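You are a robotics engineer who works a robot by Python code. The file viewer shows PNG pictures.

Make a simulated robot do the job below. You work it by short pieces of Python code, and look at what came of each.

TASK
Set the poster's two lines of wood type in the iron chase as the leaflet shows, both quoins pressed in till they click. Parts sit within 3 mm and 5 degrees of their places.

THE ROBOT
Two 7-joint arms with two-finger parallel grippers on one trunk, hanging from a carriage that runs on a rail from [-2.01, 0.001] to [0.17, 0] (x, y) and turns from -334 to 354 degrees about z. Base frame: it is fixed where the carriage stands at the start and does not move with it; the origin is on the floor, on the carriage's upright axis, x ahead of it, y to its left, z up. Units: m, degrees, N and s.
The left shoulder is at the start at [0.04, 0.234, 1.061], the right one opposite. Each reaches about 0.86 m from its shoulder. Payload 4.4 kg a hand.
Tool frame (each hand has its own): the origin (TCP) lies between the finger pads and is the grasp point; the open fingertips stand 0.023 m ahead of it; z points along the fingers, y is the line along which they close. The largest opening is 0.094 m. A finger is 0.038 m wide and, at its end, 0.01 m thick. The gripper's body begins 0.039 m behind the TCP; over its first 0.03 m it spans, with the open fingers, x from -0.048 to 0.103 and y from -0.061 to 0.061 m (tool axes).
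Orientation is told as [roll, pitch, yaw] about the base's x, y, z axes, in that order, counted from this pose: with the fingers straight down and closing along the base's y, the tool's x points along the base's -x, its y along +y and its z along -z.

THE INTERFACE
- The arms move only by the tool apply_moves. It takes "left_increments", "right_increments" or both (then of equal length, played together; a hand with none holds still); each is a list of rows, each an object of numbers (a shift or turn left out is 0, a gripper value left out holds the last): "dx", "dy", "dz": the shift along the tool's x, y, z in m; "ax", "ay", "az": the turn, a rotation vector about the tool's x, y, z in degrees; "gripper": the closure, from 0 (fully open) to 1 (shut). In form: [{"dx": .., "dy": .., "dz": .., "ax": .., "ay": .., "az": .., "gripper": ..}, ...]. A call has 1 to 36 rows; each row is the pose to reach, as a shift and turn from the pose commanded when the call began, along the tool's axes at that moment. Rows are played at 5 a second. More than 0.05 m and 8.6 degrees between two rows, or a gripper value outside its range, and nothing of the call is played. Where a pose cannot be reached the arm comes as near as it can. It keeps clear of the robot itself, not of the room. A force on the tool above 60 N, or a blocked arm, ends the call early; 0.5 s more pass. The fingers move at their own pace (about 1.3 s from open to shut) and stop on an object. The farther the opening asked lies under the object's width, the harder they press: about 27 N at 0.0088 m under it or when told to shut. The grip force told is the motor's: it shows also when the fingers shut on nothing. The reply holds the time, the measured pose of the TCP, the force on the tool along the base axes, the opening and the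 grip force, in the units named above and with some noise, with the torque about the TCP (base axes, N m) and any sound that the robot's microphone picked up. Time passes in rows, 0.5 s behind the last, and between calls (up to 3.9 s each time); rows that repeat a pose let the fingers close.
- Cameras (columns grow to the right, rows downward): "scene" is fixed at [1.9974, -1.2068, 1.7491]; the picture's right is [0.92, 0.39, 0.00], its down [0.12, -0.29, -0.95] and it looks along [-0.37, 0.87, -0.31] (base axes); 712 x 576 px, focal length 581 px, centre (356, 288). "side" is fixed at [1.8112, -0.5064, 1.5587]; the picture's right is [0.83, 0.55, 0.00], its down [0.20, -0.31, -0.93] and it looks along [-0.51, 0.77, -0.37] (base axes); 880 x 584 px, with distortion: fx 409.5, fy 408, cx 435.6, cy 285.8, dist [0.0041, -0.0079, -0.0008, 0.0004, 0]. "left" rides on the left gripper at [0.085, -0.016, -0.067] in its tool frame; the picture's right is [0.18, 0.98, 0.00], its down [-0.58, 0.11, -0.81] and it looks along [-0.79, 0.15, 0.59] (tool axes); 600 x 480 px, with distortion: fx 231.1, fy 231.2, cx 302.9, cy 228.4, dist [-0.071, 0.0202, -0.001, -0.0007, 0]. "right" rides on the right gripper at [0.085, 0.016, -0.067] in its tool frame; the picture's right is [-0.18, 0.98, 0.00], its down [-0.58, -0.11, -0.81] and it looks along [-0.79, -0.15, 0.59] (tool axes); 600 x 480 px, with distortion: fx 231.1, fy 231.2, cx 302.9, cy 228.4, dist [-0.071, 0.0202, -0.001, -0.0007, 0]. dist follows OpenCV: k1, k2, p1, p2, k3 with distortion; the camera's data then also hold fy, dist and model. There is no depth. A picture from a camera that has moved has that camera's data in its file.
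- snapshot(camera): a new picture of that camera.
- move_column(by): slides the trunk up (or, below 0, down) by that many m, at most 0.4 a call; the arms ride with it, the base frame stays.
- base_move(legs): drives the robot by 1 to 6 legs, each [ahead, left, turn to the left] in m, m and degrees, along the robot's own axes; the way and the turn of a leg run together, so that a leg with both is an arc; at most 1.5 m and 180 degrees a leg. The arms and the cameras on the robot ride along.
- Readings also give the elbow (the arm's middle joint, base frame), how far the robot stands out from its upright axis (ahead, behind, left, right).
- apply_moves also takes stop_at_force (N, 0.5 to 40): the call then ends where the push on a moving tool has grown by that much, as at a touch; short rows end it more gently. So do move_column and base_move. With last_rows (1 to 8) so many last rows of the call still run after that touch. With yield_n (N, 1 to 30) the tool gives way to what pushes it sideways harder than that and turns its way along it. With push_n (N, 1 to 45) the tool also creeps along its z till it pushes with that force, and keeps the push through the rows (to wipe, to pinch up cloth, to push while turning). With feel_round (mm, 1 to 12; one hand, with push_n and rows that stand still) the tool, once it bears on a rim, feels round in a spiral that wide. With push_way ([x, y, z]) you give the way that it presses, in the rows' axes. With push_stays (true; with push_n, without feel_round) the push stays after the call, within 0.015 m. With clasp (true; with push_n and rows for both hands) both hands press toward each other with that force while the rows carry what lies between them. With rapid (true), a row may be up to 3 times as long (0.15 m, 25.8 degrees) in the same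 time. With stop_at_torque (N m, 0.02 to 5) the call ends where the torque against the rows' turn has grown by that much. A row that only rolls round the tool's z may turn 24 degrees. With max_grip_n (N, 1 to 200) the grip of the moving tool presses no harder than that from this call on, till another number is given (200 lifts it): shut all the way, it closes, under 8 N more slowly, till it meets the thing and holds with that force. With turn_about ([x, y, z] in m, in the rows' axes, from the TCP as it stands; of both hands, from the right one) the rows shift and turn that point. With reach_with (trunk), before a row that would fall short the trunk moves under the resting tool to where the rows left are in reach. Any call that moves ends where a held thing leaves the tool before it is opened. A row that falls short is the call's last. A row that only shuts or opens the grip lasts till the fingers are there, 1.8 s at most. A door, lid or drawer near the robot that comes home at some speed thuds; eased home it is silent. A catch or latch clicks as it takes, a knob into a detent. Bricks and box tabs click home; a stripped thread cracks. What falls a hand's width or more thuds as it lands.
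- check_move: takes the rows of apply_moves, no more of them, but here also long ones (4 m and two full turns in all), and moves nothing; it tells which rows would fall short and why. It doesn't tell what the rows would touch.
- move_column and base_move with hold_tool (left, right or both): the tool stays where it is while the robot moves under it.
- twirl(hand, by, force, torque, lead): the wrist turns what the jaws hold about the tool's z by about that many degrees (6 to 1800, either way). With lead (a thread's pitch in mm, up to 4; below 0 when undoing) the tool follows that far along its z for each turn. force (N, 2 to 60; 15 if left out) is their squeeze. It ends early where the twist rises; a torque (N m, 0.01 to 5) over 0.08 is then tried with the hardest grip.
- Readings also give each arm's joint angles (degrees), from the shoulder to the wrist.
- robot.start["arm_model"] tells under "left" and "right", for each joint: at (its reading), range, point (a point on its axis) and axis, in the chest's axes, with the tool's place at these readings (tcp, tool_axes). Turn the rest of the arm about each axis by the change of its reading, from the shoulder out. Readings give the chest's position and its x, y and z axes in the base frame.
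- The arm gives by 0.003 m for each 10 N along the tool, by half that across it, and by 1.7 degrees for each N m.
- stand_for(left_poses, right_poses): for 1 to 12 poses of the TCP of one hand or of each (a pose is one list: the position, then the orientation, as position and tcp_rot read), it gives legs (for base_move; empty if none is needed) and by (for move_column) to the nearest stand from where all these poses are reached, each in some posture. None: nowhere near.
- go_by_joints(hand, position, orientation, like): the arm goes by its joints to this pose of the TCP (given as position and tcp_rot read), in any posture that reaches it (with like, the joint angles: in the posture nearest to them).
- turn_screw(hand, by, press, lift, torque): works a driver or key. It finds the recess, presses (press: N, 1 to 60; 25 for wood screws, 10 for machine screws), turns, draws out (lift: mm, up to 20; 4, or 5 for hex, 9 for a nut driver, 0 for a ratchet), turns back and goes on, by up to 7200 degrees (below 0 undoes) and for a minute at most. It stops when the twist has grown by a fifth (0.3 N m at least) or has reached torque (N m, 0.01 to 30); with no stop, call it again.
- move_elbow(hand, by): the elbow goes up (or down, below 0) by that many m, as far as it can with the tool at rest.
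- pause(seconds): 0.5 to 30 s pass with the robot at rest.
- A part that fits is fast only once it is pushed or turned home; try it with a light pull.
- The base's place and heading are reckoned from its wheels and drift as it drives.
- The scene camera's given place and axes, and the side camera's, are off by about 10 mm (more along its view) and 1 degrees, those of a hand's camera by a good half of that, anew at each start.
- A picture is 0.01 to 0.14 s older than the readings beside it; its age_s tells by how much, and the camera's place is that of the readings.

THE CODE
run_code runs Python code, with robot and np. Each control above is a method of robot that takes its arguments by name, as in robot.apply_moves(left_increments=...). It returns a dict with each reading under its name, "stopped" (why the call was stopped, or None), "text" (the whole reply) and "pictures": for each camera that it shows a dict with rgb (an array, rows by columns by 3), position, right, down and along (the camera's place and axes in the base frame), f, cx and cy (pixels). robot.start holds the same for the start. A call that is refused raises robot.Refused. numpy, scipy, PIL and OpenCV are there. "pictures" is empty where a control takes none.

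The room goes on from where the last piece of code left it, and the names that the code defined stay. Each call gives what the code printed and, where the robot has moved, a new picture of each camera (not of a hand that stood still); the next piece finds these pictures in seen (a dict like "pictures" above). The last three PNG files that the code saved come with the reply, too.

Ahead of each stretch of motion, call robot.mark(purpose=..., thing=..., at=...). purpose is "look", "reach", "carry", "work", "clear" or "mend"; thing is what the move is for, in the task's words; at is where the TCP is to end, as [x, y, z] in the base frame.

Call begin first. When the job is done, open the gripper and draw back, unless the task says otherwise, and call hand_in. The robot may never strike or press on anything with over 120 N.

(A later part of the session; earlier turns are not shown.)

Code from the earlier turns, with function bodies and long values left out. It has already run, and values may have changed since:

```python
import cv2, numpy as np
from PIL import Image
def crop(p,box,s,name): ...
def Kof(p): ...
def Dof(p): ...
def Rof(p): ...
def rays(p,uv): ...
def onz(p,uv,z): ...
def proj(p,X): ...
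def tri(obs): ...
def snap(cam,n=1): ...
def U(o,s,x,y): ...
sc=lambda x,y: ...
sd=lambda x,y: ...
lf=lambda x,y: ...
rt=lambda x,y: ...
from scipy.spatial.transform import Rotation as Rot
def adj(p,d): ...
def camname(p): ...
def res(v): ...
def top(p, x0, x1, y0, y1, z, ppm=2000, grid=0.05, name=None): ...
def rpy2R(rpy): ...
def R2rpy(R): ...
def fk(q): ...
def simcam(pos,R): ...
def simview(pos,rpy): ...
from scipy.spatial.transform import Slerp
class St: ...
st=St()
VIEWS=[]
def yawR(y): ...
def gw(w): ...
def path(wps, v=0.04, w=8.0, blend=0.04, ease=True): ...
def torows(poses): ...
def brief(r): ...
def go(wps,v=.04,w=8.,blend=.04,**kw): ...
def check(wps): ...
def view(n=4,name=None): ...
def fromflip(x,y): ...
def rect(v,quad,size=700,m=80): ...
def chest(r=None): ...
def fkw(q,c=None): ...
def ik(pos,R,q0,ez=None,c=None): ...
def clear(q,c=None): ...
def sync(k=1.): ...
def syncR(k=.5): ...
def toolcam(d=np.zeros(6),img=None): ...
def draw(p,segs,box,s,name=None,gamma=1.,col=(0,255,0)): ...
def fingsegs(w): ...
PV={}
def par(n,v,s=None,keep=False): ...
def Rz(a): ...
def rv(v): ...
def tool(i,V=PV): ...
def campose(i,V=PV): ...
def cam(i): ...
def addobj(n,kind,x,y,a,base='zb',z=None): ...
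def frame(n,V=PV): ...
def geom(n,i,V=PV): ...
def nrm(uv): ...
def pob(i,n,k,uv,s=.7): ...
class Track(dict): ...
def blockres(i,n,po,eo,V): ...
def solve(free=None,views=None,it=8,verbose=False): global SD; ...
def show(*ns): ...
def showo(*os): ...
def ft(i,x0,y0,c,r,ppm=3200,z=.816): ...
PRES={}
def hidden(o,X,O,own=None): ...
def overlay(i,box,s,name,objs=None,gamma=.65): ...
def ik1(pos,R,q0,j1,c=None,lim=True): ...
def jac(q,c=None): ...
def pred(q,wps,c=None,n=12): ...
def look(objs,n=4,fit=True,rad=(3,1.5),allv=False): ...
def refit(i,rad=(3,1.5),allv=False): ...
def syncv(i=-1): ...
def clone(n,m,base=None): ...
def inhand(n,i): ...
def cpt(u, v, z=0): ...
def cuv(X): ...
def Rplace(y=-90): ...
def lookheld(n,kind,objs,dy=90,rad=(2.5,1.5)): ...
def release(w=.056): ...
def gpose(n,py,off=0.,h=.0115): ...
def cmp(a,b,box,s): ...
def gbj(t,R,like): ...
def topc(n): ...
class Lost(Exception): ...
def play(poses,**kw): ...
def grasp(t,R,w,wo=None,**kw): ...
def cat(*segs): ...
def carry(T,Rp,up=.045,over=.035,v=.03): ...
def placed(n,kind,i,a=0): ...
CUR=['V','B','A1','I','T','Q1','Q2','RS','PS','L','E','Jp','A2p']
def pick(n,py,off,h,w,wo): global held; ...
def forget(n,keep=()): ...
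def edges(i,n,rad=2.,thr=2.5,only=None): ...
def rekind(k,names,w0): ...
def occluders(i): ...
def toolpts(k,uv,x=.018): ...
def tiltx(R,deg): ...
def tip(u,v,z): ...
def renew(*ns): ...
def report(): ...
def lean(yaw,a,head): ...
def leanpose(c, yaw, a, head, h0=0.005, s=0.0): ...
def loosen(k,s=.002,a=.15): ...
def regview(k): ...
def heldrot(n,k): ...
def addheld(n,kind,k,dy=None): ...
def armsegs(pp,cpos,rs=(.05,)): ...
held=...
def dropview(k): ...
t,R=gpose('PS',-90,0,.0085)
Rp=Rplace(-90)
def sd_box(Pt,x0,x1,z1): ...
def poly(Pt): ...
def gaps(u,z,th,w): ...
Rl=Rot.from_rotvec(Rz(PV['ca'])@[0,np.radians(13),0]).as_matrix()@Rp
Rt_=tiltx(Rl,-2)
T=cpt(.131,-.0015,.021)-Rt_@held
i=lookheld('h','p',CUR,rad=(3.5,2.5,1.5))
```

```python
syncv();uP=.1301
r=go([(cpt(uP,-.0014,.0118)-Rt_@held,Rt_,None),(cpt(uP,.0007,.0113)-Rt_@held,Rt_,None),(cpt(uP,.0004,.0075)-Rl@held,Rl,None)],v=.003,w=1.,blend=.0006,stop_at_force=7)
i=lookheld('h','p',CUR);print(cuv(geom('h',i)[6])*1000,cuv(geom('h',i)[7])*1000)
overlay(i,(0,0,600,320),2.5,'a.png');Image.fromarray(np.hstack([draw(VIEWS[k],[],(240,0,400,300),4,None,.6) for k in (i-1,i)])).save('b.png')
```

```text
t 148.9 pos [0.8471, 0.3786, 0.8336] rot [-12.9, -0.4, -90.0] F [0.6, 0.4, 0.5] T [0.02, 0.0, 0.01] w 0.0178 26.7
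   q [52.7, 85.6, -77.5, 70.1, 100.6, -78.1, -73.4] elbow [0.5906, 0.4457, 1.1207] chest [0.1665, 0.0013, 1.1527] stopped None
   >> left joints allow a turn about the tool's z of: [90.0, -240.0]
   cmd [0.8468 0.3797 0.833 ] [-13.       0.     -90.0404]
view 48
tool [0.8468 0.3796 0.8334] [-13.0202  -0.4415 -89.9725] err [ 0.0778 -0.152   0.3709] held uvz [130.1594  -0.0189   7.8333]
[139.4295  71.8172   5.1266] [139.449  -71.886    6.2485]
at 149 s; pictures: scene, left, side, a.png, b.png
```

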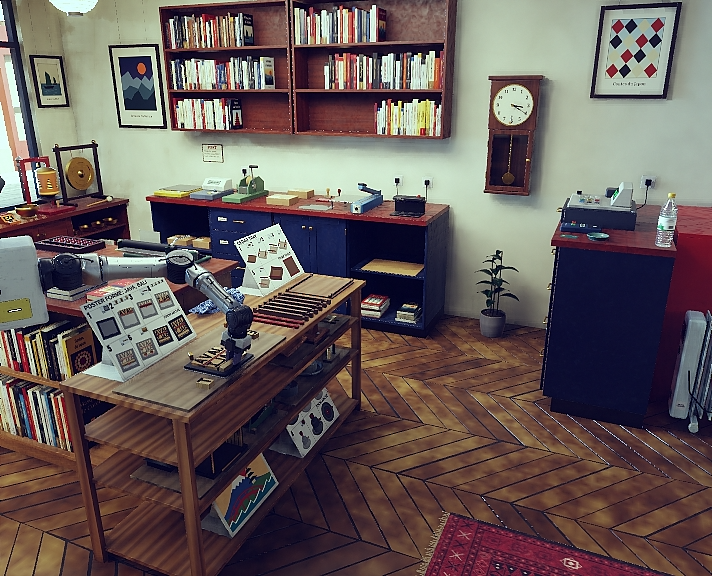

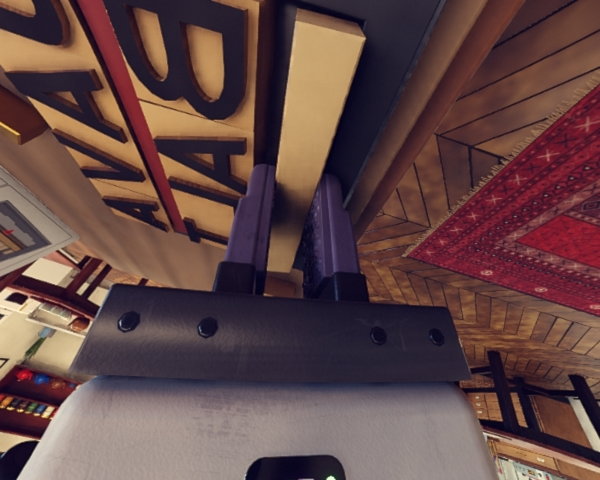

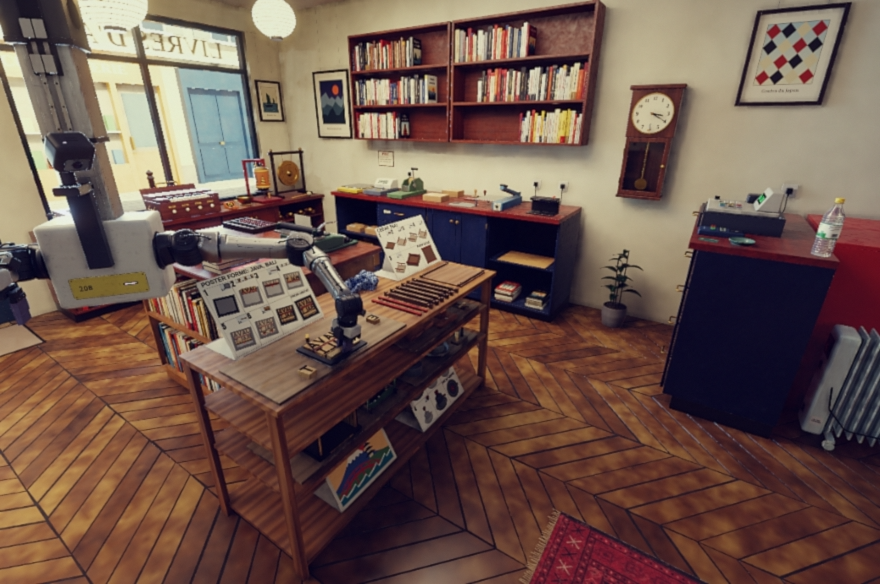

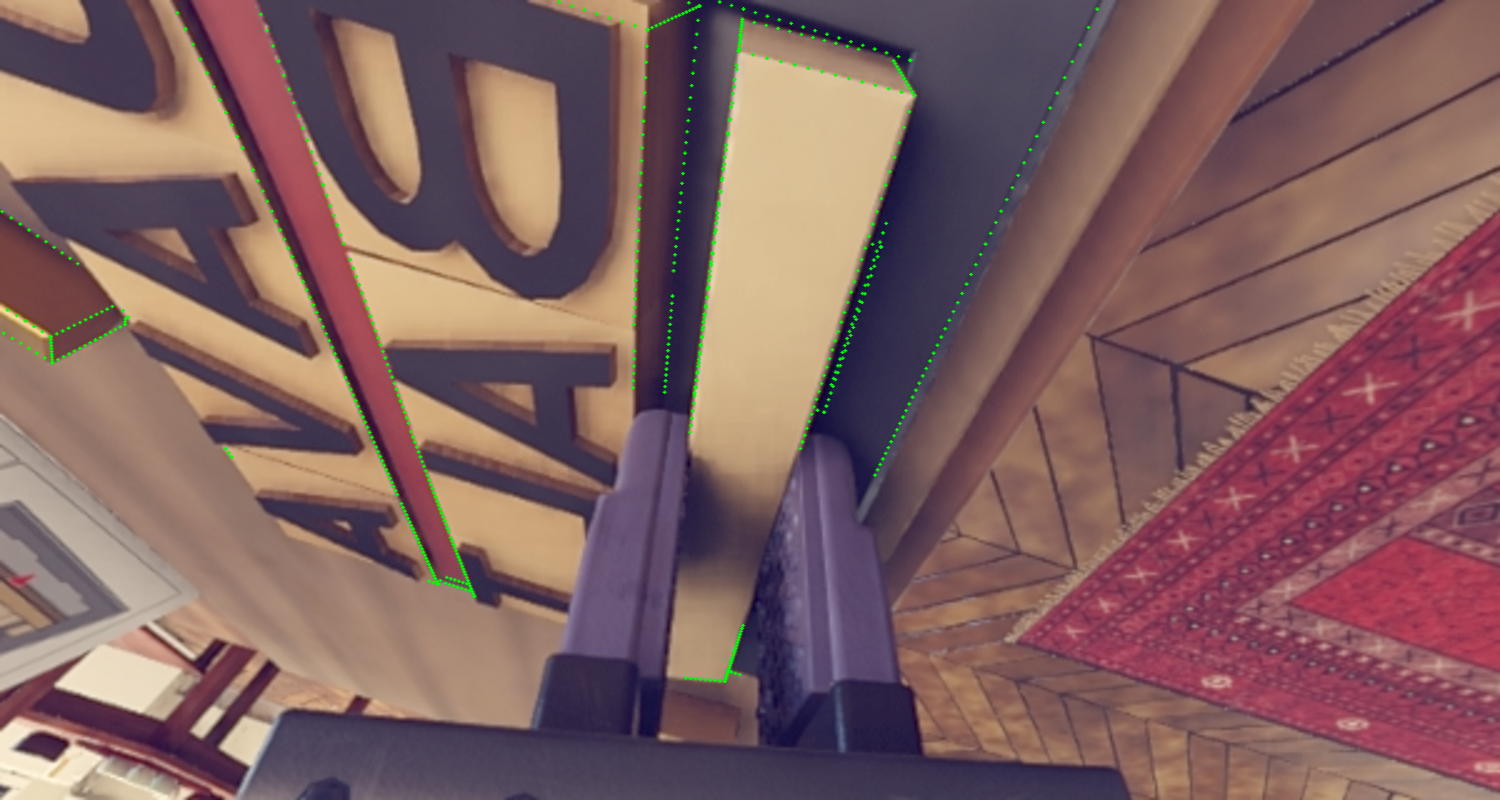

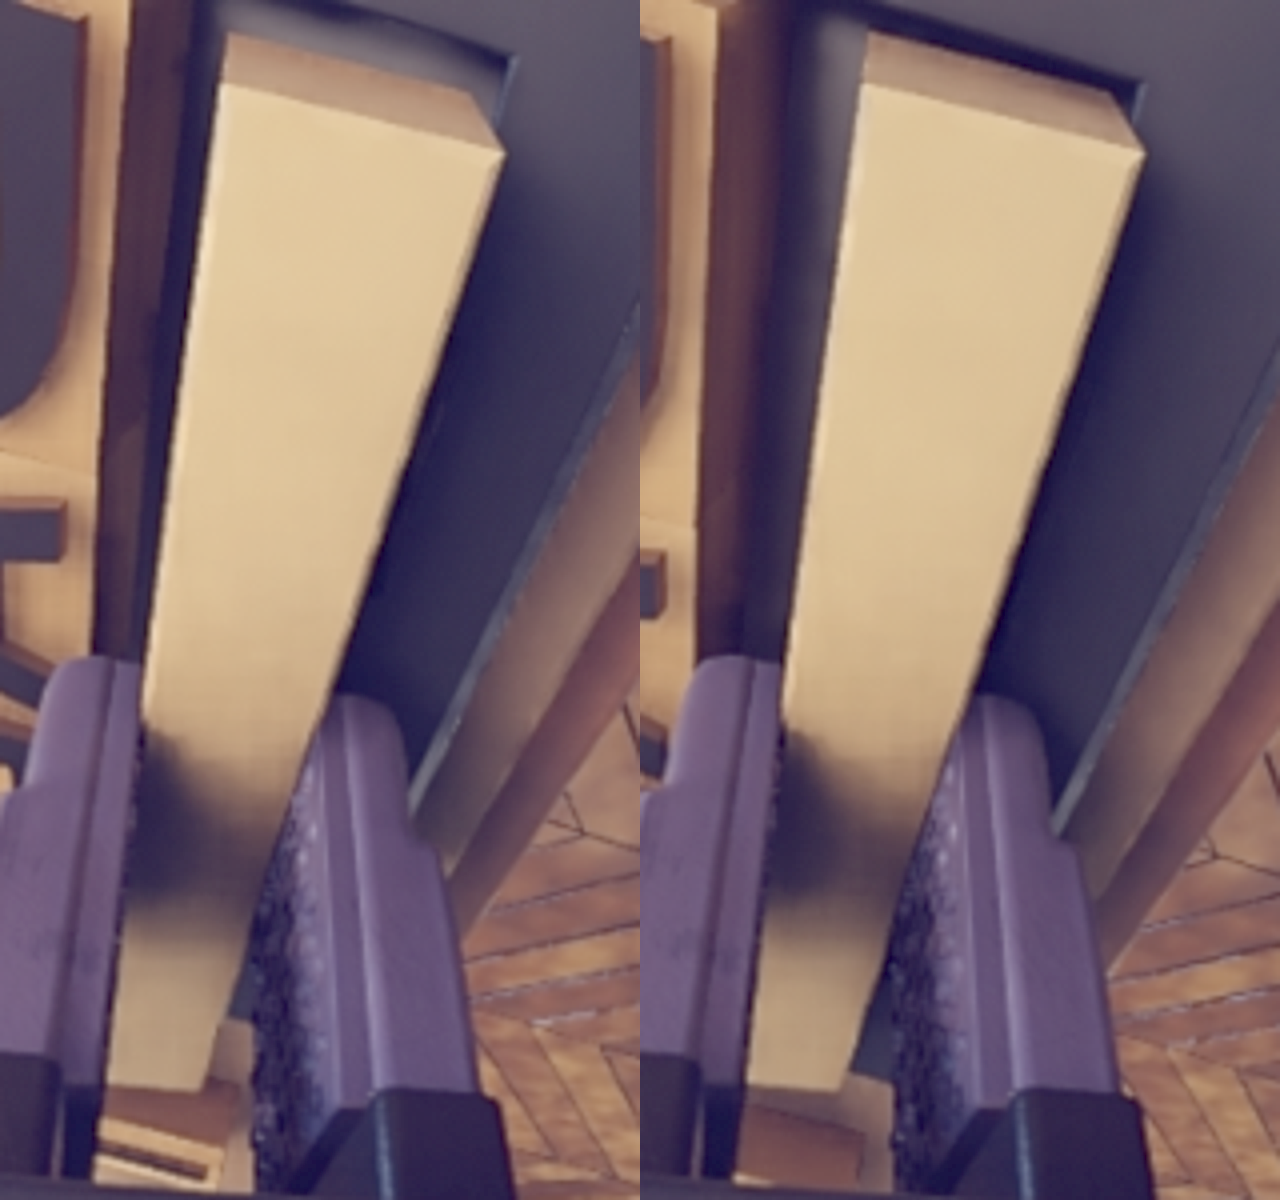

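```python
print(CUR)
i=lookheld('h','p',CUR)
overlay(i,np.array([100,60,500,400]),3,'a.png')
print(st.last['text'])
```

```text
['T', 'Q1', 'Q2', 'E', 'Jp+', 'A2p+', 'Vp+', 'A1p+', 'RSp', 'Lp++', 'A3p++', 'Ip++', 'Bp+']
view 49
tool [0.8469 0.38   0.8335] [-13.0136  -0.4899 -89.8871] err [0.1418 0.2368 0.4373] held uvz [130.2198   0.3165   7.8658]
t: 148.9
left_position: [0.8471, 0.3786, 0.8336]
left_tcp_rot: [-12.9, -0.4, -90.0]
left_contact_force: [0.6, 0.4, 0.5]
left_wrist_torque: [0.02, 0.0, 0.01]
left_gripper_width: 0.0178
left_finger_force: 26.7
left_joint angles: [52.7, 85.6, -77.5, 70.1, 100.6, -78.1, -73.4]
left_elbow: [0.5906, 0.4457, 1.1207]
right_position: [0.6055, -0.3764, 1.1814]
right_tcp_rot: [0.0, -0.1, -35.1]
right_contact_force: [-0.2, 0.4, -1.4]
right_wrist_torque: [0.01, 0.01, -0.01]
right_gripper_width: 0.094
right_finger_force: 0.1
right_joint angles: [96.3, 14.2, -67.1, 74.2, 89.4, -115.2, 61.2]
right_elbow: [0.3256, -0.4764, 1.2033]
left joints allow a turn about the tool's z of: [90.0, -240.0]
trunk travel left (down, up): [-0.29, 0.48]
robot x, y, heading: [0.1653, -0.0026, -35.2]
stands out: [0.629, 0.094, 0.8, 0.38]
chest position: [0.1665, 0.0013, 1.1527]
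chest axes: [[0.8176, -0.5758, -0.0001], [0.5758, 0.8176, -0.0001], [0.0001, 0.0, 1.0]]
at 149 s; pictures: a.png
```

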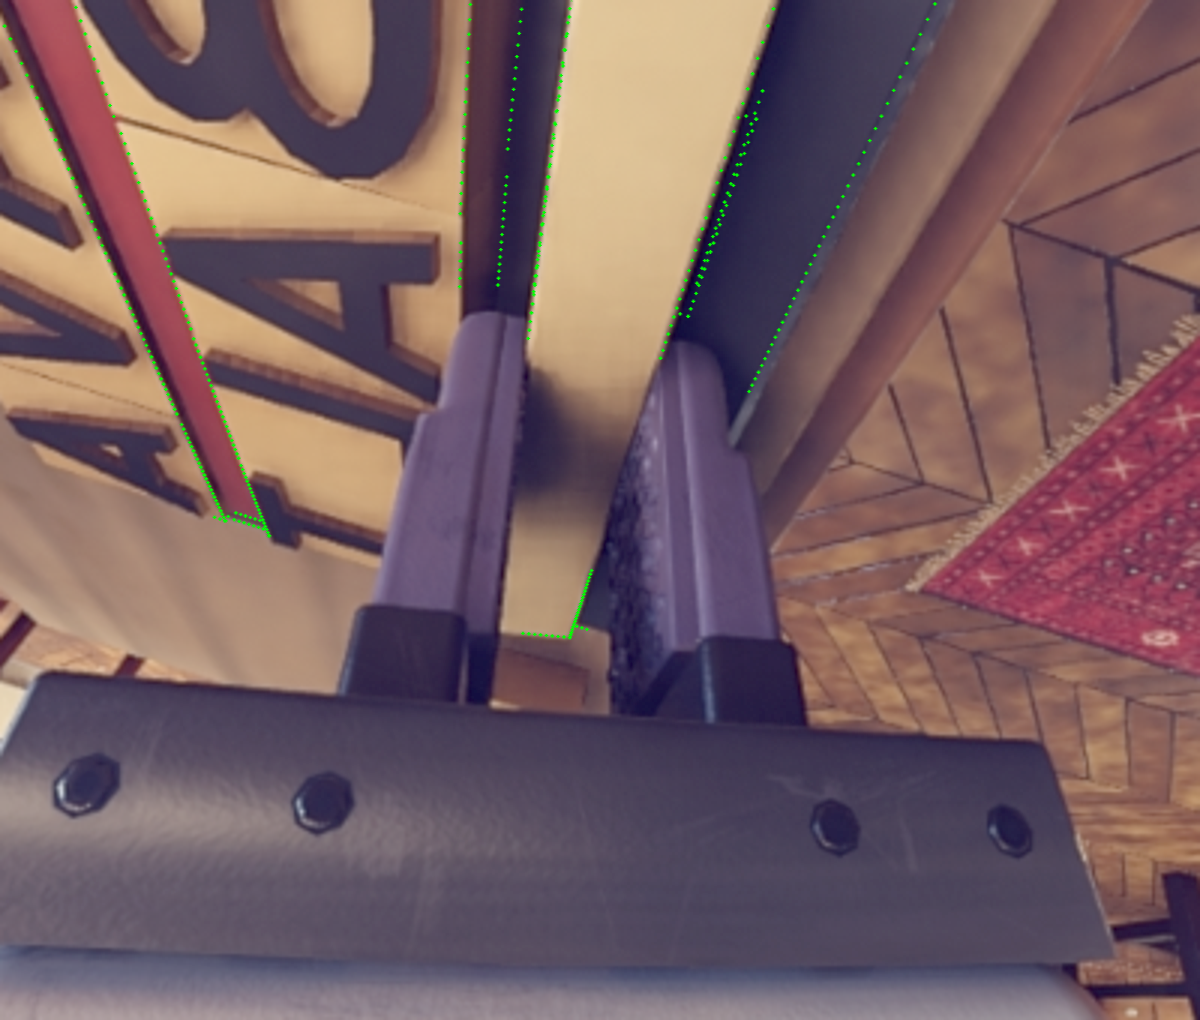

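```python
syncv()
t,R=tool(49)
G=geom('h',49)
print(np.round(np.array([cuv(g) for g in G])*1000,1))
for y in [-.0095-.0104,-.0095,.0095,.0095+.0104]:
    print(y,np.round(cuv(t+R@[0,y,.023])*1000,1))
print(held)
```

```text
[[124.8 -71.4  26.9]
 [124.6  72.3  25.7]
 [143.2  72.3  21.4]
 [143.4 -71.4  22.6]
 [121.  -71.5  10.6]
 [120.8  72.2   9.4]
 [139.4  72.2   5.1]
 [139.6 -71.5   6.3]]
-0.0199 [112.6  -0.4  20.2]
-0.0095 [122.8  -0.4  17.8]
0.0095 [141.3  -0.4  13.5]
0.0199 [151.4  -0.4  11.2]
[0.0008 0.     0.031 ]
at 149 s; pictures: none, as the robot has not moved
```

```python
r=release(.023)
print(r['text'][:400])
placed('PSp','p',49)
i=look(CUR+['PSp'],fit=False)
overlay(i,np.array([100,0,500,400]),2.5,'a.png')
```

```text
t 150.0 pos [0.8475, 0.3786, 0.8338] rot [-12.9, -0.4, -90.0] F [-0.2, 0.3, 0.5] T [-0.02, -0.02, 0.01] w 0.0229 0.0
   q [52.6, 85.6, -77.5, 70.2, 100.6, -78.0, -73.4] elbow [0.5906, 0.4457, 1.1207] chest [0.1669, 0.0014, 1.1527] stopped None
   >> left_mean force: [0.32, 0.0, -0.26]
   >> left joints allow a turn about the tool's z of: [90.0, -240.0]
   cmd [0.8469 0.38   0.8335] [-13.0136  -0.4899 -89.8871]
t: 150.0
left_position: [0.8475, 0.3786, 0.8338]
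left_tcp_rot: [-12.9, -0.4, -90.0]
left_contact_force: [-0.2, 0.3, 0.5]
left_mean force: [0.32, 0.0, -0.26]
left_wrist_torque: [-0.02, -0.02, 0.01]
left_gripper_width: 0.0229
left_finger_force: 0.0
left_joint angles: [52.6, 85.6, -77.5, 70.2, 100.6, -78.0, -73.4]
left_elbow: [0.5906, 0.4457, 1.1207]
right_position: [0.6059, -0.3764, 1.1816]
right_tc
view 50
at 150 s; pictures: scene, left, side, a.png
```

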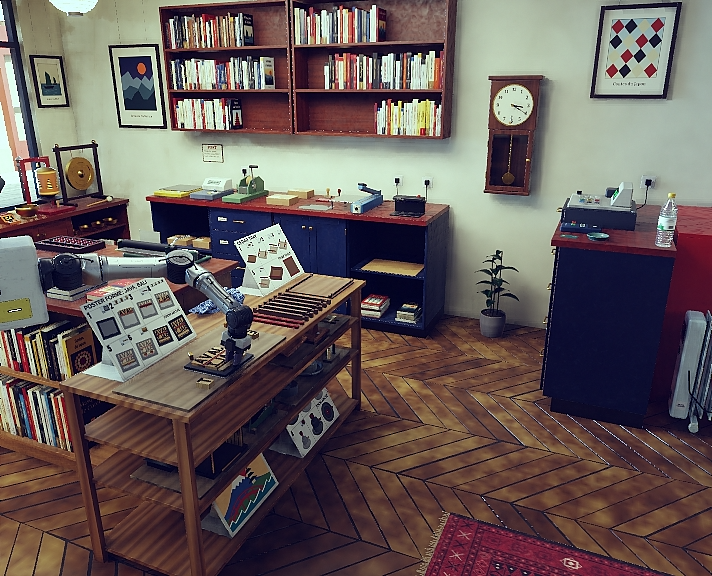

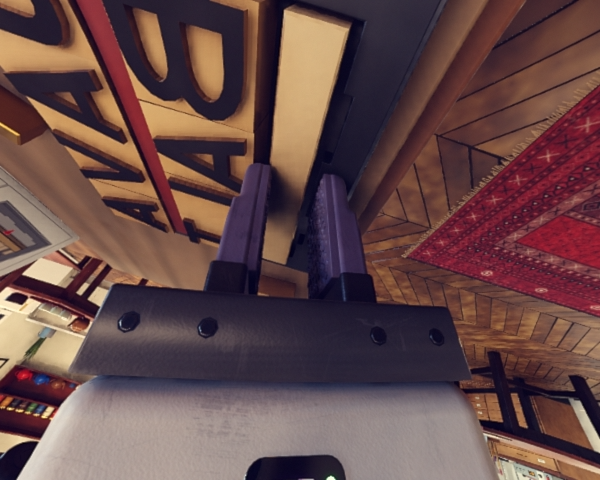

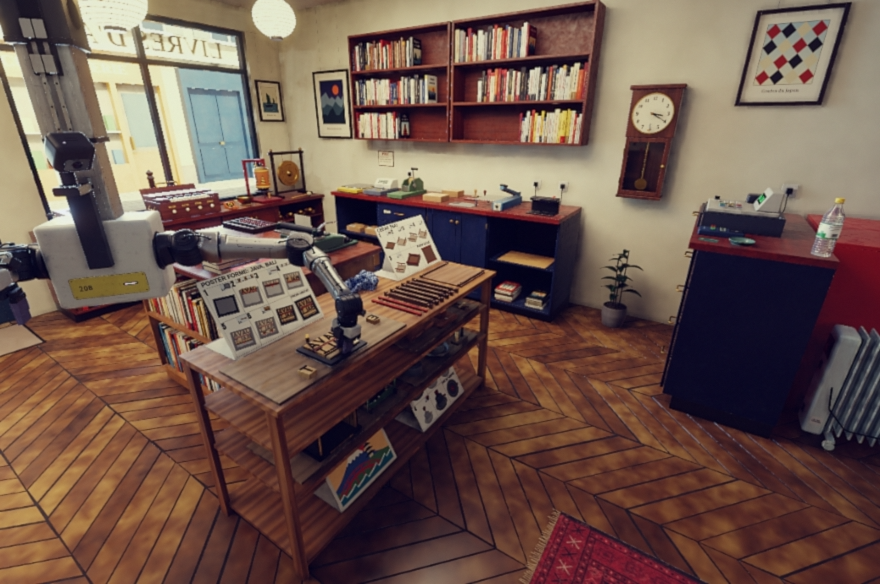

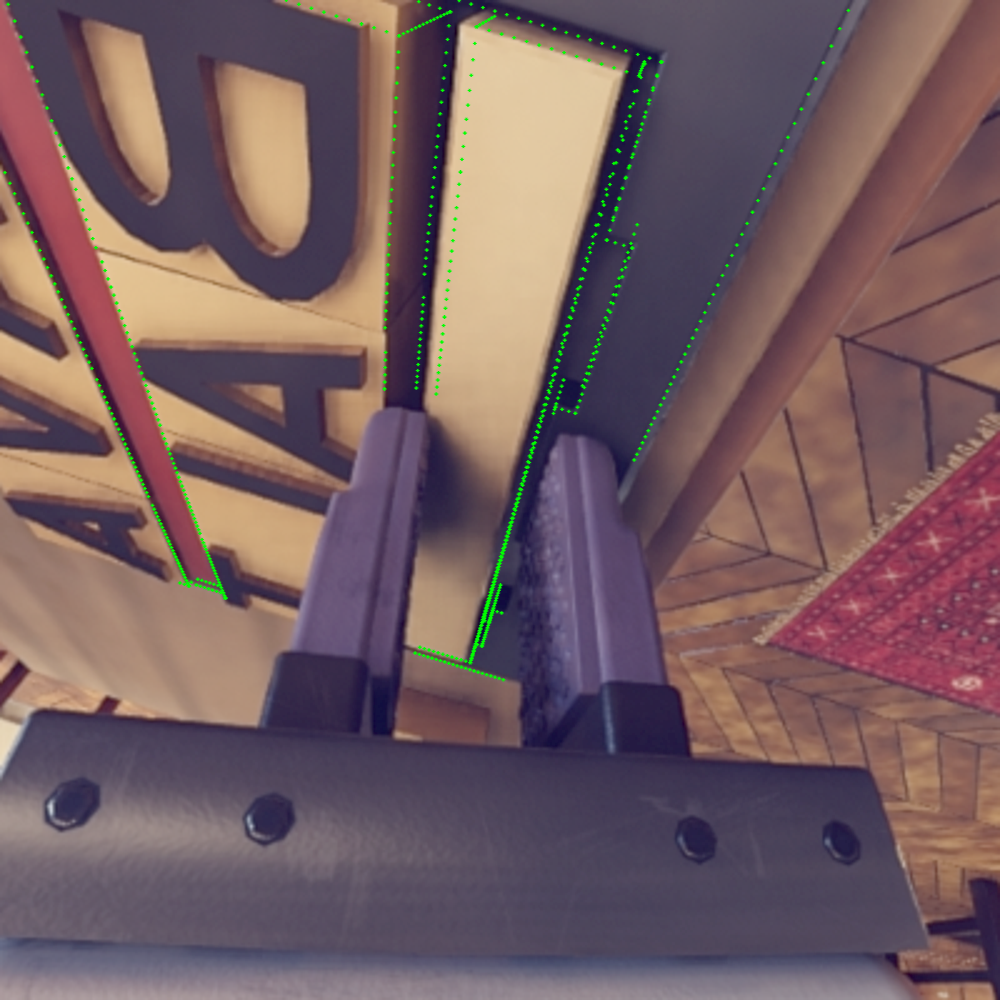

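```python
PV['PSp.x']-=.002
CUR.append('PSp')
refit(50,(4,2.5,1.5))
report()
overlay(50,np.array([200,0,460,300]),4,'a.png')
syncv()
print(cuv(st.p)*1000)
q=st.last['left_joint angles']
print(pred(q,[(tip(.165,0,.012),Rp)]))
```

```text
tool [0.8466 0.3795 0.833 ] [-13.0007  -0.3959 -90.0124] camderived [0.8465 0.3796 0.8333] read [0.8475 0.3786 0.8338] cmd [0.8469 0.38   0.8335]
Jp+ [24.8 57.6  0. ] -0.0
A2p+ [24.9 23.3  0. ] 0.2
Vp+ [ 25.  -14.6   0. ] 0.0
A1p+ [ 25.1 -53.1   0. ] 0.1
RSp [56.  -0.3  0. ] 0.1
Lp++ [ 86.8 -24.3   0. ] 0.2
A3p++ [87.  12.7  0. ] -0.2
Ip++ [ 87.  -57.4   0. ] 0.8
Bp+ [87.2 50.2  0. ] -1.2
PSp [128.4  -0.    0. ] 0.0
[136.9198  -0.7756  37.6202]
(array([ 51.9,  87. , -77.6,  72.7,  96.2, -65. , -70.7]), array([0.1015, 0.2089, 0.3111]))
at 150 s; pictures: a.png
```

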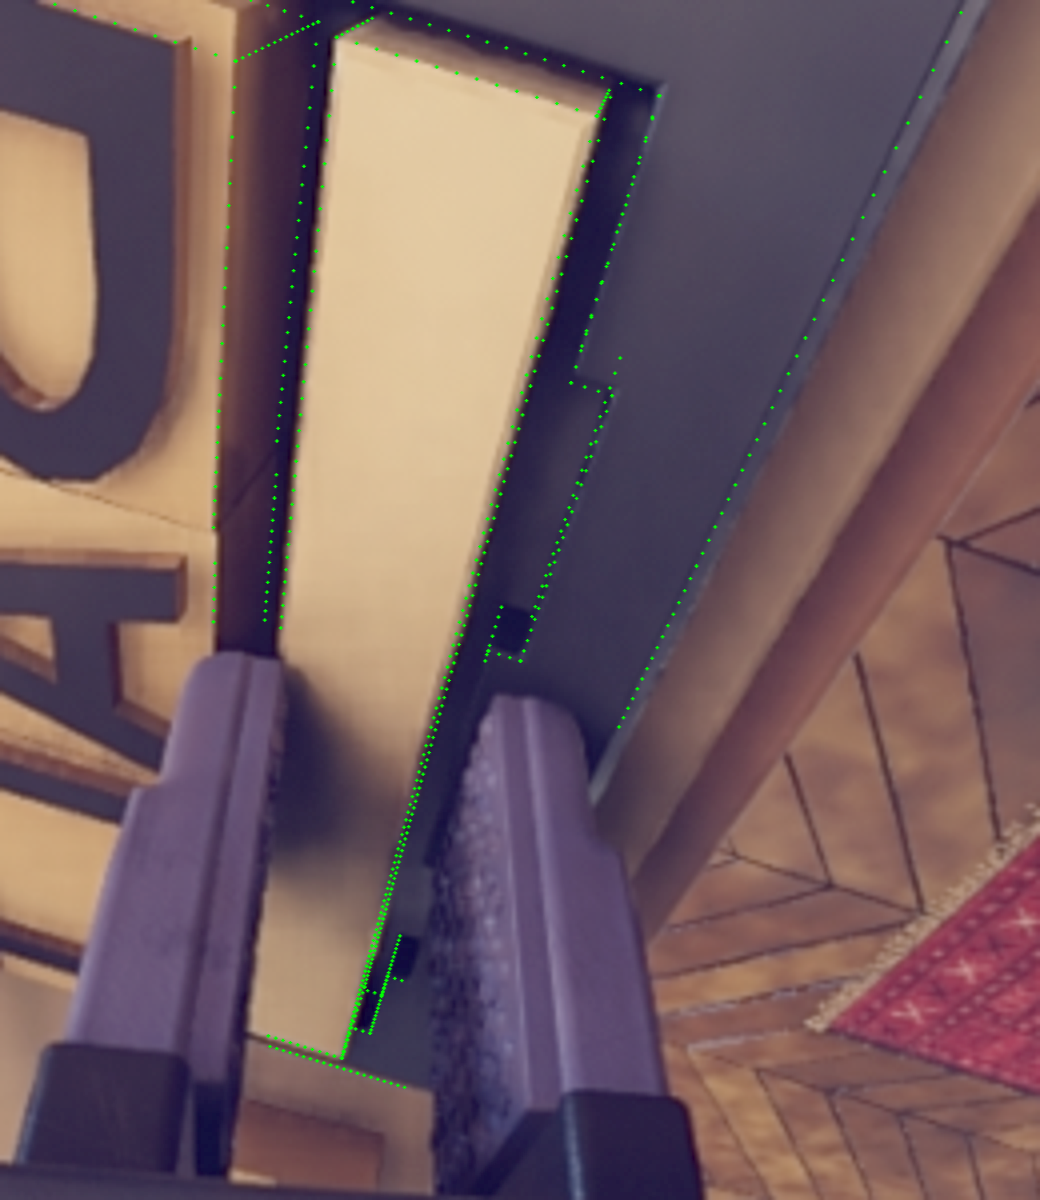

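```python
robot.mark(purpose='reach',thing='pale strip',at=tip(.164,0,.0122).tolist())
Rh=Slerp([0,1],Rot.from_matrix([st.R,Rp]))([.35]).as_matrix()[0]
ps=path([(tip(.141,0,.0215),Rh,None),(tip(.164,0,.0225),Rp,None),(tip(.164,0,.0122),Rp,None)],v=.007,w=4,blend=.005)
for p,R,g in ps:
    print([np.round(cuv(p+R@[0,y,.023])*1000,1)[[0,2]].tolist() for y in (-.0219,-.0115,.0115,.0219)])
r=play(ps)
i=look(CUR)
report()
print(cuv(tool(i)[0])*1000)
overlay(i,np.array([100,0,500,400]),2.5,'a.png')
```

```text
[[112.9, 22.3], [123.1, 20.4], [145.7, 16.0], [155.9, 14.0]]
[[119.3, 24.5], [129.6, 23.1], [152.4, 20.2], [162.7, 18.8]]
[[126.8, 23.9], [137.2, 23.0], [160.1, 21.0], [170.5, 20.1]]
[[134.4, 23.2], [144.8, 22.7], [167.8, 21.7], [178.2, 21.3]]
[[141.4, 20.5], [151.8, 20.5], [174.8, 20.5], [185.2, 20.5]]
[[142.1, 14.9], [152.5, 14.9], [175.5, 14.9], [185.9, 14.9]]
[[142.1, 12.2], [152.5, 12.2], [175.5, 12.2], [185.9, 12.2]]
t 151.6 pos [0.8732, 0.3779, 0.832] rot [0.1, 0.2, -90.0] F [-0.4, -0.2, 0.0] T [0.01, 0.04, 0.04] w 0.0229 0.1
   q [51.7, 87.1, -77.0, 73.2, 95.7, -65.3, -70.3] elbow [0.5842, 0.4473, 1.1294] chest [0.1666, 0.0014, 1.1527] stopped None
   >> left joints allow a turn about the tool's z of: [100.0, -240.0]
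   cmd [0.8737 0.3802 0.8306] [  0.       0.     -90.0404]
view 51
tool [0.8738 0.3788 0.8315] [  0.1272   0.2934 -90.1641] camderived [0.8737 0.3782 0.8313] read [0.8732 0.3779 0.832 ] cmd [0.8737 0.3802 0.8306]
Jp+ [24.8 57.6  0. ] -0.0
A2p+ [24.9 23.3  0. ] 0.2
Vp+ [ 25.  -14.6   0. ] 0.1
A1p+ [ 25.1 -53.1   0. ] 0.1
RSp [56.  -0.3  0. ] 0.1
Lp++ [ 86.9 -24.3   0. ] 0.1
A3p++ [87.  12.7  0. ] -0.2
Ip++ [ 87.  -57.4   0. ] 0.8
Bp+ [87.2 50.2  0. ] -1.1
PSp [128.4  -0.    0. ] -0.0
[164.125   -1.4011  36.1026]
at 152 s; pictures: scene, left, side, a.png
```

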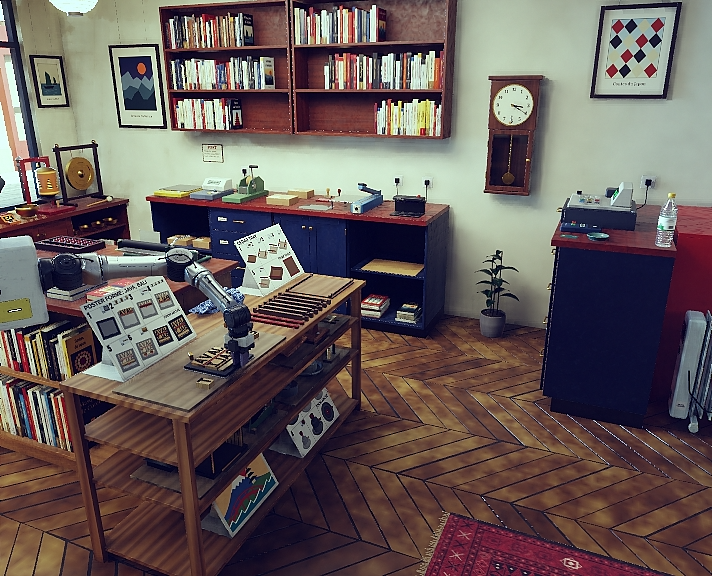

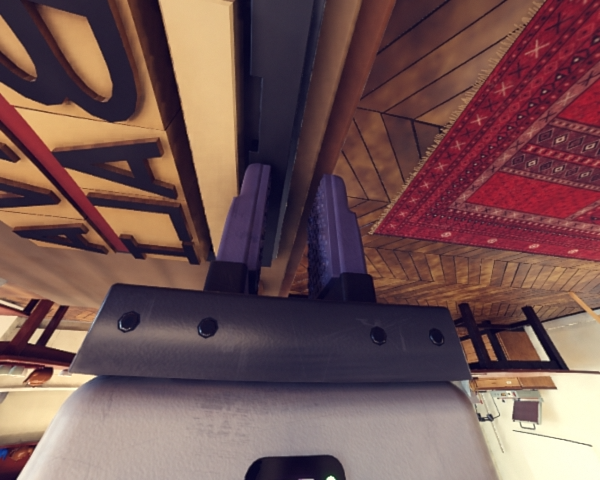

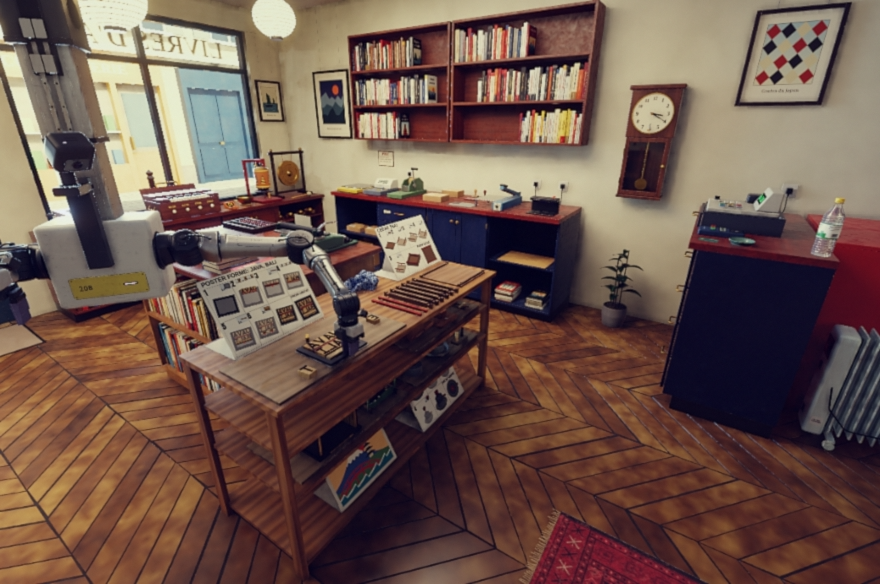

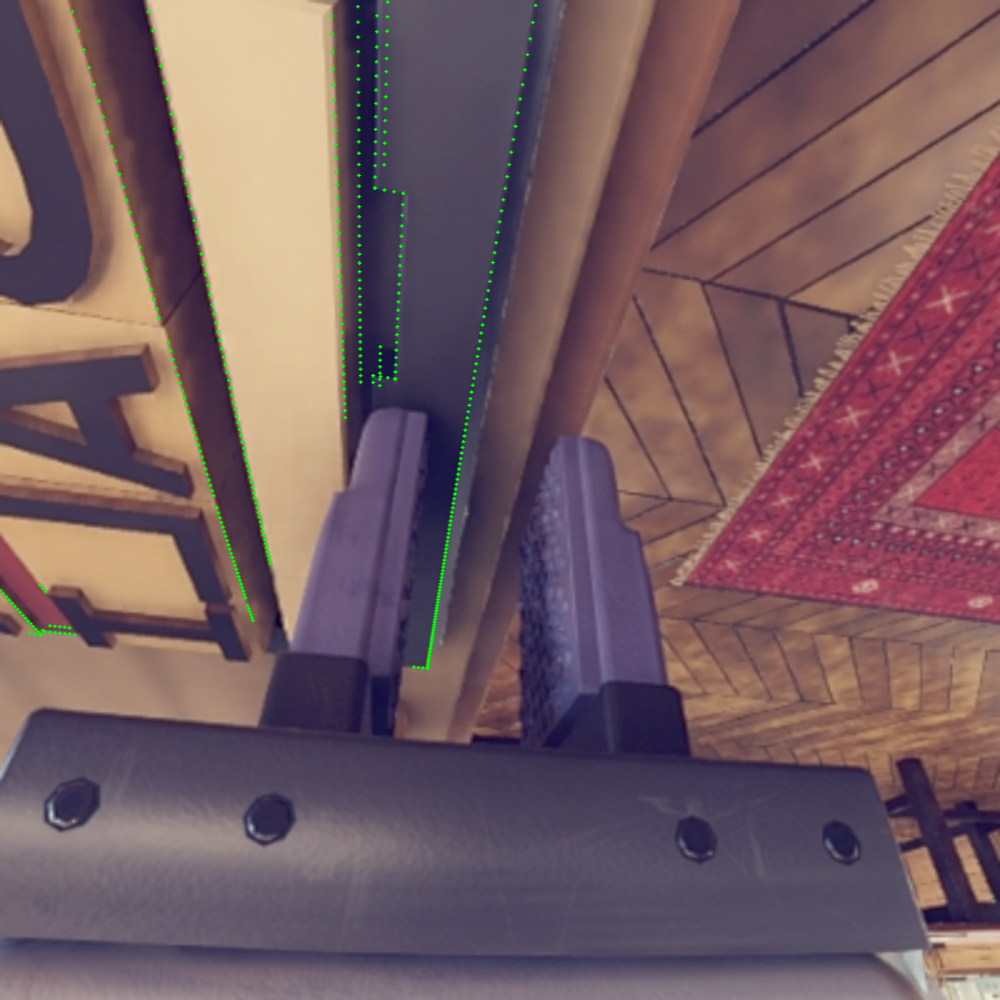

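```python
syncv()
robot.mark(purpose='work',thing='pale strip',at=tip(.152,0,.0112).tolist())
r=go([(tip(.160,0,.0112),Rp,None),(tip(.152,0,.0112),Rp,None)],v=.002,blend=.002,stop_at_force=3.5)
CUR.remove('PSp');addobj('PSp+','p',*cpt(.1217,0)[:2],0,'zbed');CUR.append('PSp+')
i=look(CUR)
report()
print(cuv(tool(i)[0])*1000)
overlay(i,np.array([100,0,500,400]),2.5,'a.png')
```

```text
t 153.4 pos [0.8615, 0.3795, 0.8299] rot [0.1, 0.2, -90.0] F [0.4, -0.6, 0.0] T [0.01, -0.04, -0.03] w 0.0229 0.1
   q [50.7, 88.7, -77.6, 76.0, 95.9, -63.8, -69.1] elbow [0.5756, 0.4554, 1.133] chest [0.1666, 0.0014, 1.1527] stopped None
   >> left joints allow a turn about the tool's z of: [100.0, -240.0]
   cmd [0.8617 0.3802 0.8296] [  0.       0.     -90.0404]
view 52
tool [0.8627 0.3802 0.8291] [  0.0438   0.1991 -89.9991] camderived [0.8628 0.3802 0.8299] read [0.8615 0.3795 0.8299] cmd [0.8617 0.3802 0.8296]
Jp+ [24.8 57.6  0. ] -0.0
A2p+ [24.9 23.3  0. ] 0.2
Vp+ [ 25.  -14.6   0. ] 0.1
A1p+ [ 25.1 -53.1   0. ] 0.1
RSp [56.  -0.3  0. ] 0.1
Lp++ [ 86.9 -24.3   0. ] 0.1
A3p++ [87.  12.7  0. ] -0.2
Ip++ [ 87.  -57.4   0. ] 0.8
Bp+ [87.1 50.2  0. ] -1.1
PSp+ [121.7   0.5   0. ] -0.1
[153.0015  -0.0101  33.723 ]
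at 153 s; pictures: scene, left, side, a.png
```

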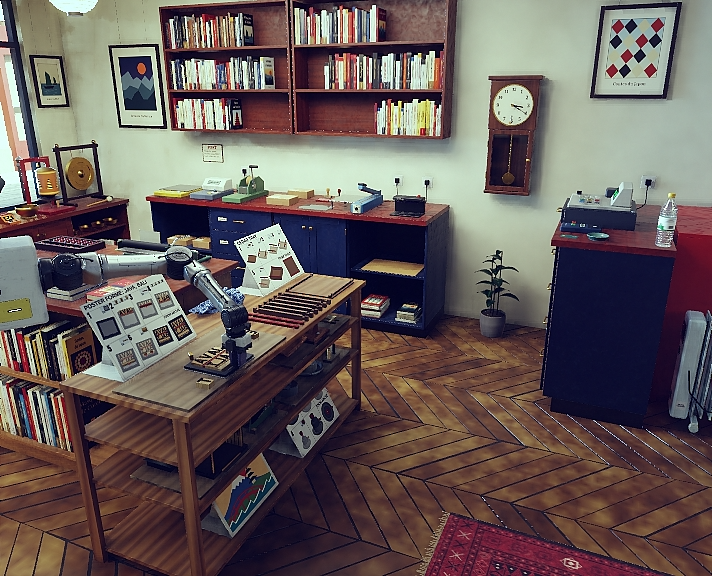

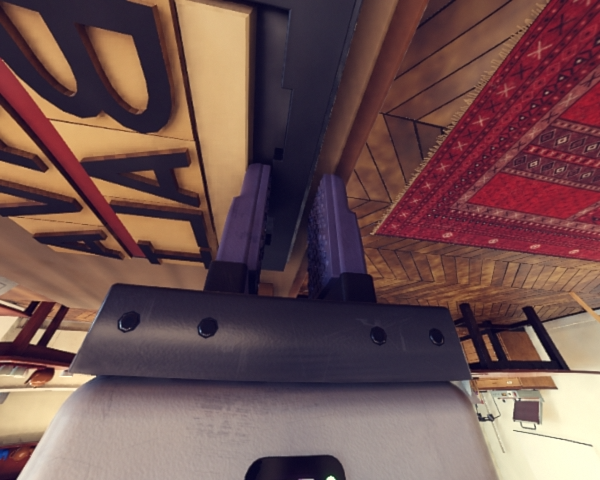

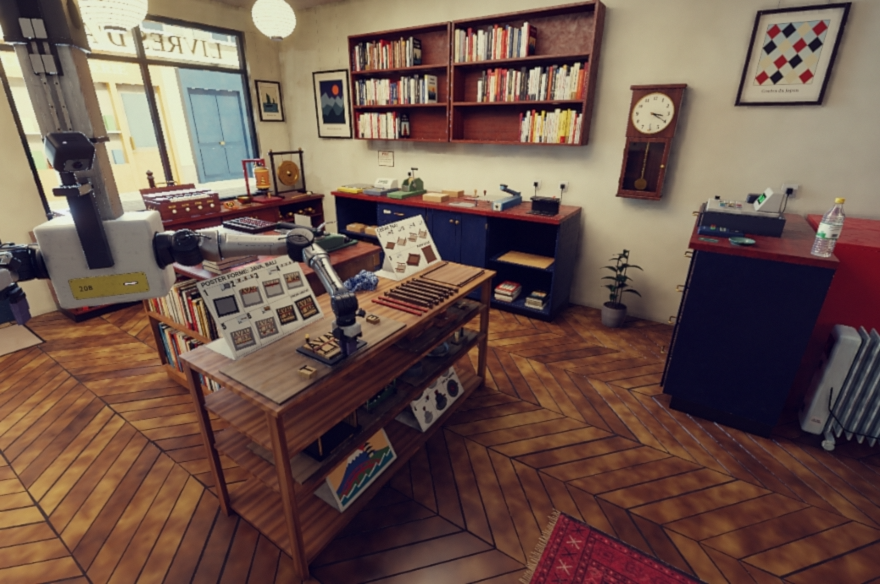

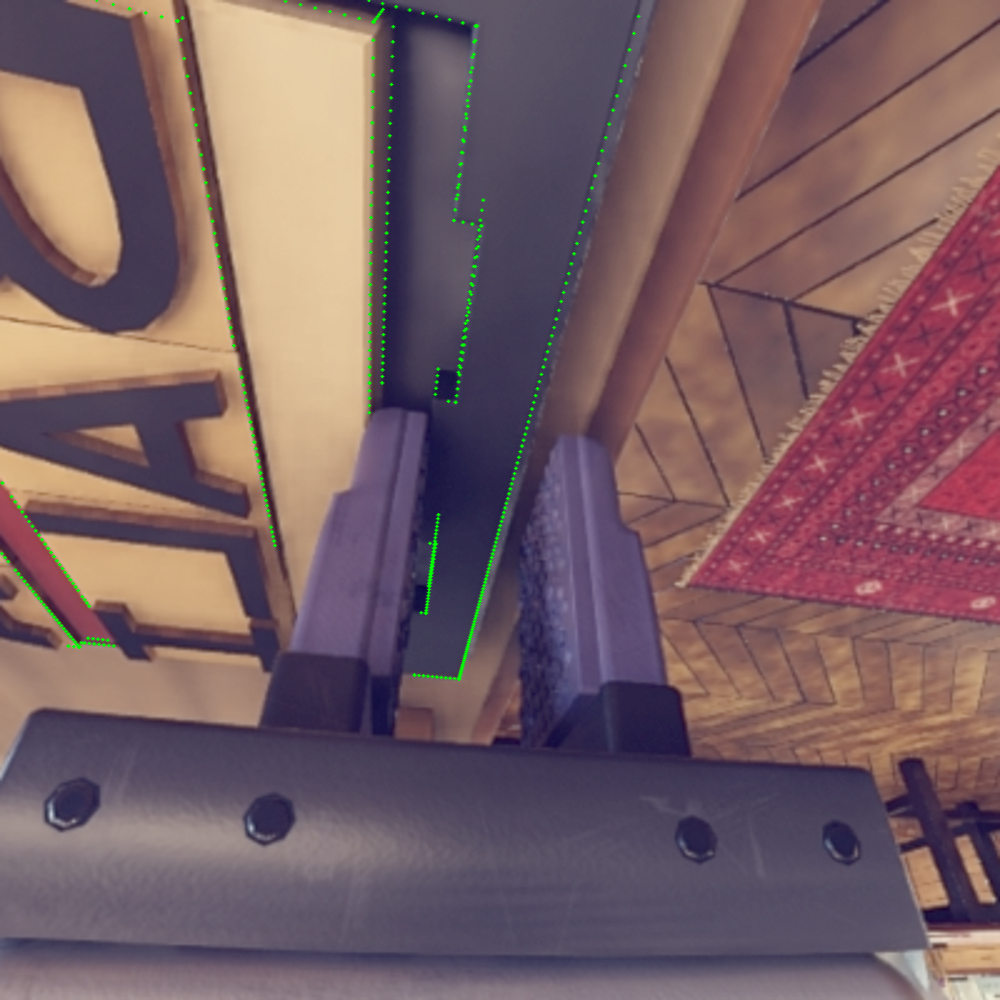

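```python
def crops(n,k=8,sz=330):
    c0,Rb,d=frame(n);C=c0+[0,0,.01];L=[]
    for i in range(len(VIEWS)):
        if n not in PRES.get(i,[]): continue
        c=cam(i);u=proj(c,C[None])[0];dist=np.linalg.norm(C-c['position'])
        if np.dot(C-c['position'],c['along'])>0 and 25<u[0]<575 and 20<u[1]<280: L.append((dist,i,u))
    L.sort(key=lambda x:x[0]);out=[]
    for dist,i,u in L[:k]:
        h=int(231*.035/dist)+4;box=np.array([int(u[0]-h),int(u[1]-h),int(u[0]-h)+2*h,int(u[1]-h)+2*h])
        im=cv2.resize(draw(cam(i),[],box,sz/(2*h),None,.7),(sz,sz));cv2.putText(im,str(i),(5,20),0,.7,(0,255,0),2);out.append(im)
        print(n,i,round(dist,3),np.round(Rb.T@(cam(i)['position']-C),3))
    while len(out)%4: out.append(np.zeros_like(out[0]))
    return np.vstack([np.hstack(out[j:j+4]) for j in range(0,len(out),4)])
Image.fromarray(crops('Q1',12)).save('a.png');Image.fromarray(crops('Q2',8)).save('b.png')
print(frame('Q1'),frame('Q2'))
```

```text
Q1 22 0.118 [ 0.075 -0.024  0.089]
Q1 21 0.129 [ 0.073 -0.027  0.102]
Q1 14 0.135 [ 0.015 -0.101  0.089]
Q1 18 0.138 [0.106 0.002 0.088]
Q1 13 0.145 [ 0.012 -0.105  0.099]
Q1 17 0.145 [ 0.103 -0.004  0.102]
Q1 26 0.172 [ 0.148 -0.026  0.084]
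Q1 27 0.176 [ 0.153 -0.03   0.082]
Q1 25 0.182 [ 0.152 -0.026  0.097]
Q1 9 0.183 [ 0.012 -0.104  0.15 ]
Q1 34 0.208 [ 0.116 -0.086  0.151]
Q1 43 0.226 [ 0.208 -0.014  0.089]
Q2 12 0.117 [-0.061 -0.054  0.084]
Q2 8 0.133 [-0.08  -0.06   0.087]
Q2 11 0.181 [-0.061 -0.068  0.157]
Q2 7 0.188 [-0.087 -0.064  0.154]
Q2 10 0.272 [-0.061 -0.067  0.256]
(array([0.6594, 0.3691, 0.7925]), array([[ 0.6421, -0.7666,  0.    ],
       [ 0.7666,  0.6421,  0.    ],
       [ 0.    ,  0.    ,  1.    ]]), array([0.0127, 0.0294, 0.0198])) (array([0.6057, 0.681 , 0.7925]), array([[ 0.9783,  0.2073,  0.    ],
       [-0.2073,  0.9783,  0.    ],
       [ 0.    ,  0.    ,  1.    ]]), array([0.0127, 0.0294, 0.0198]))
at 153 s; pictures: a.png, b.png
```

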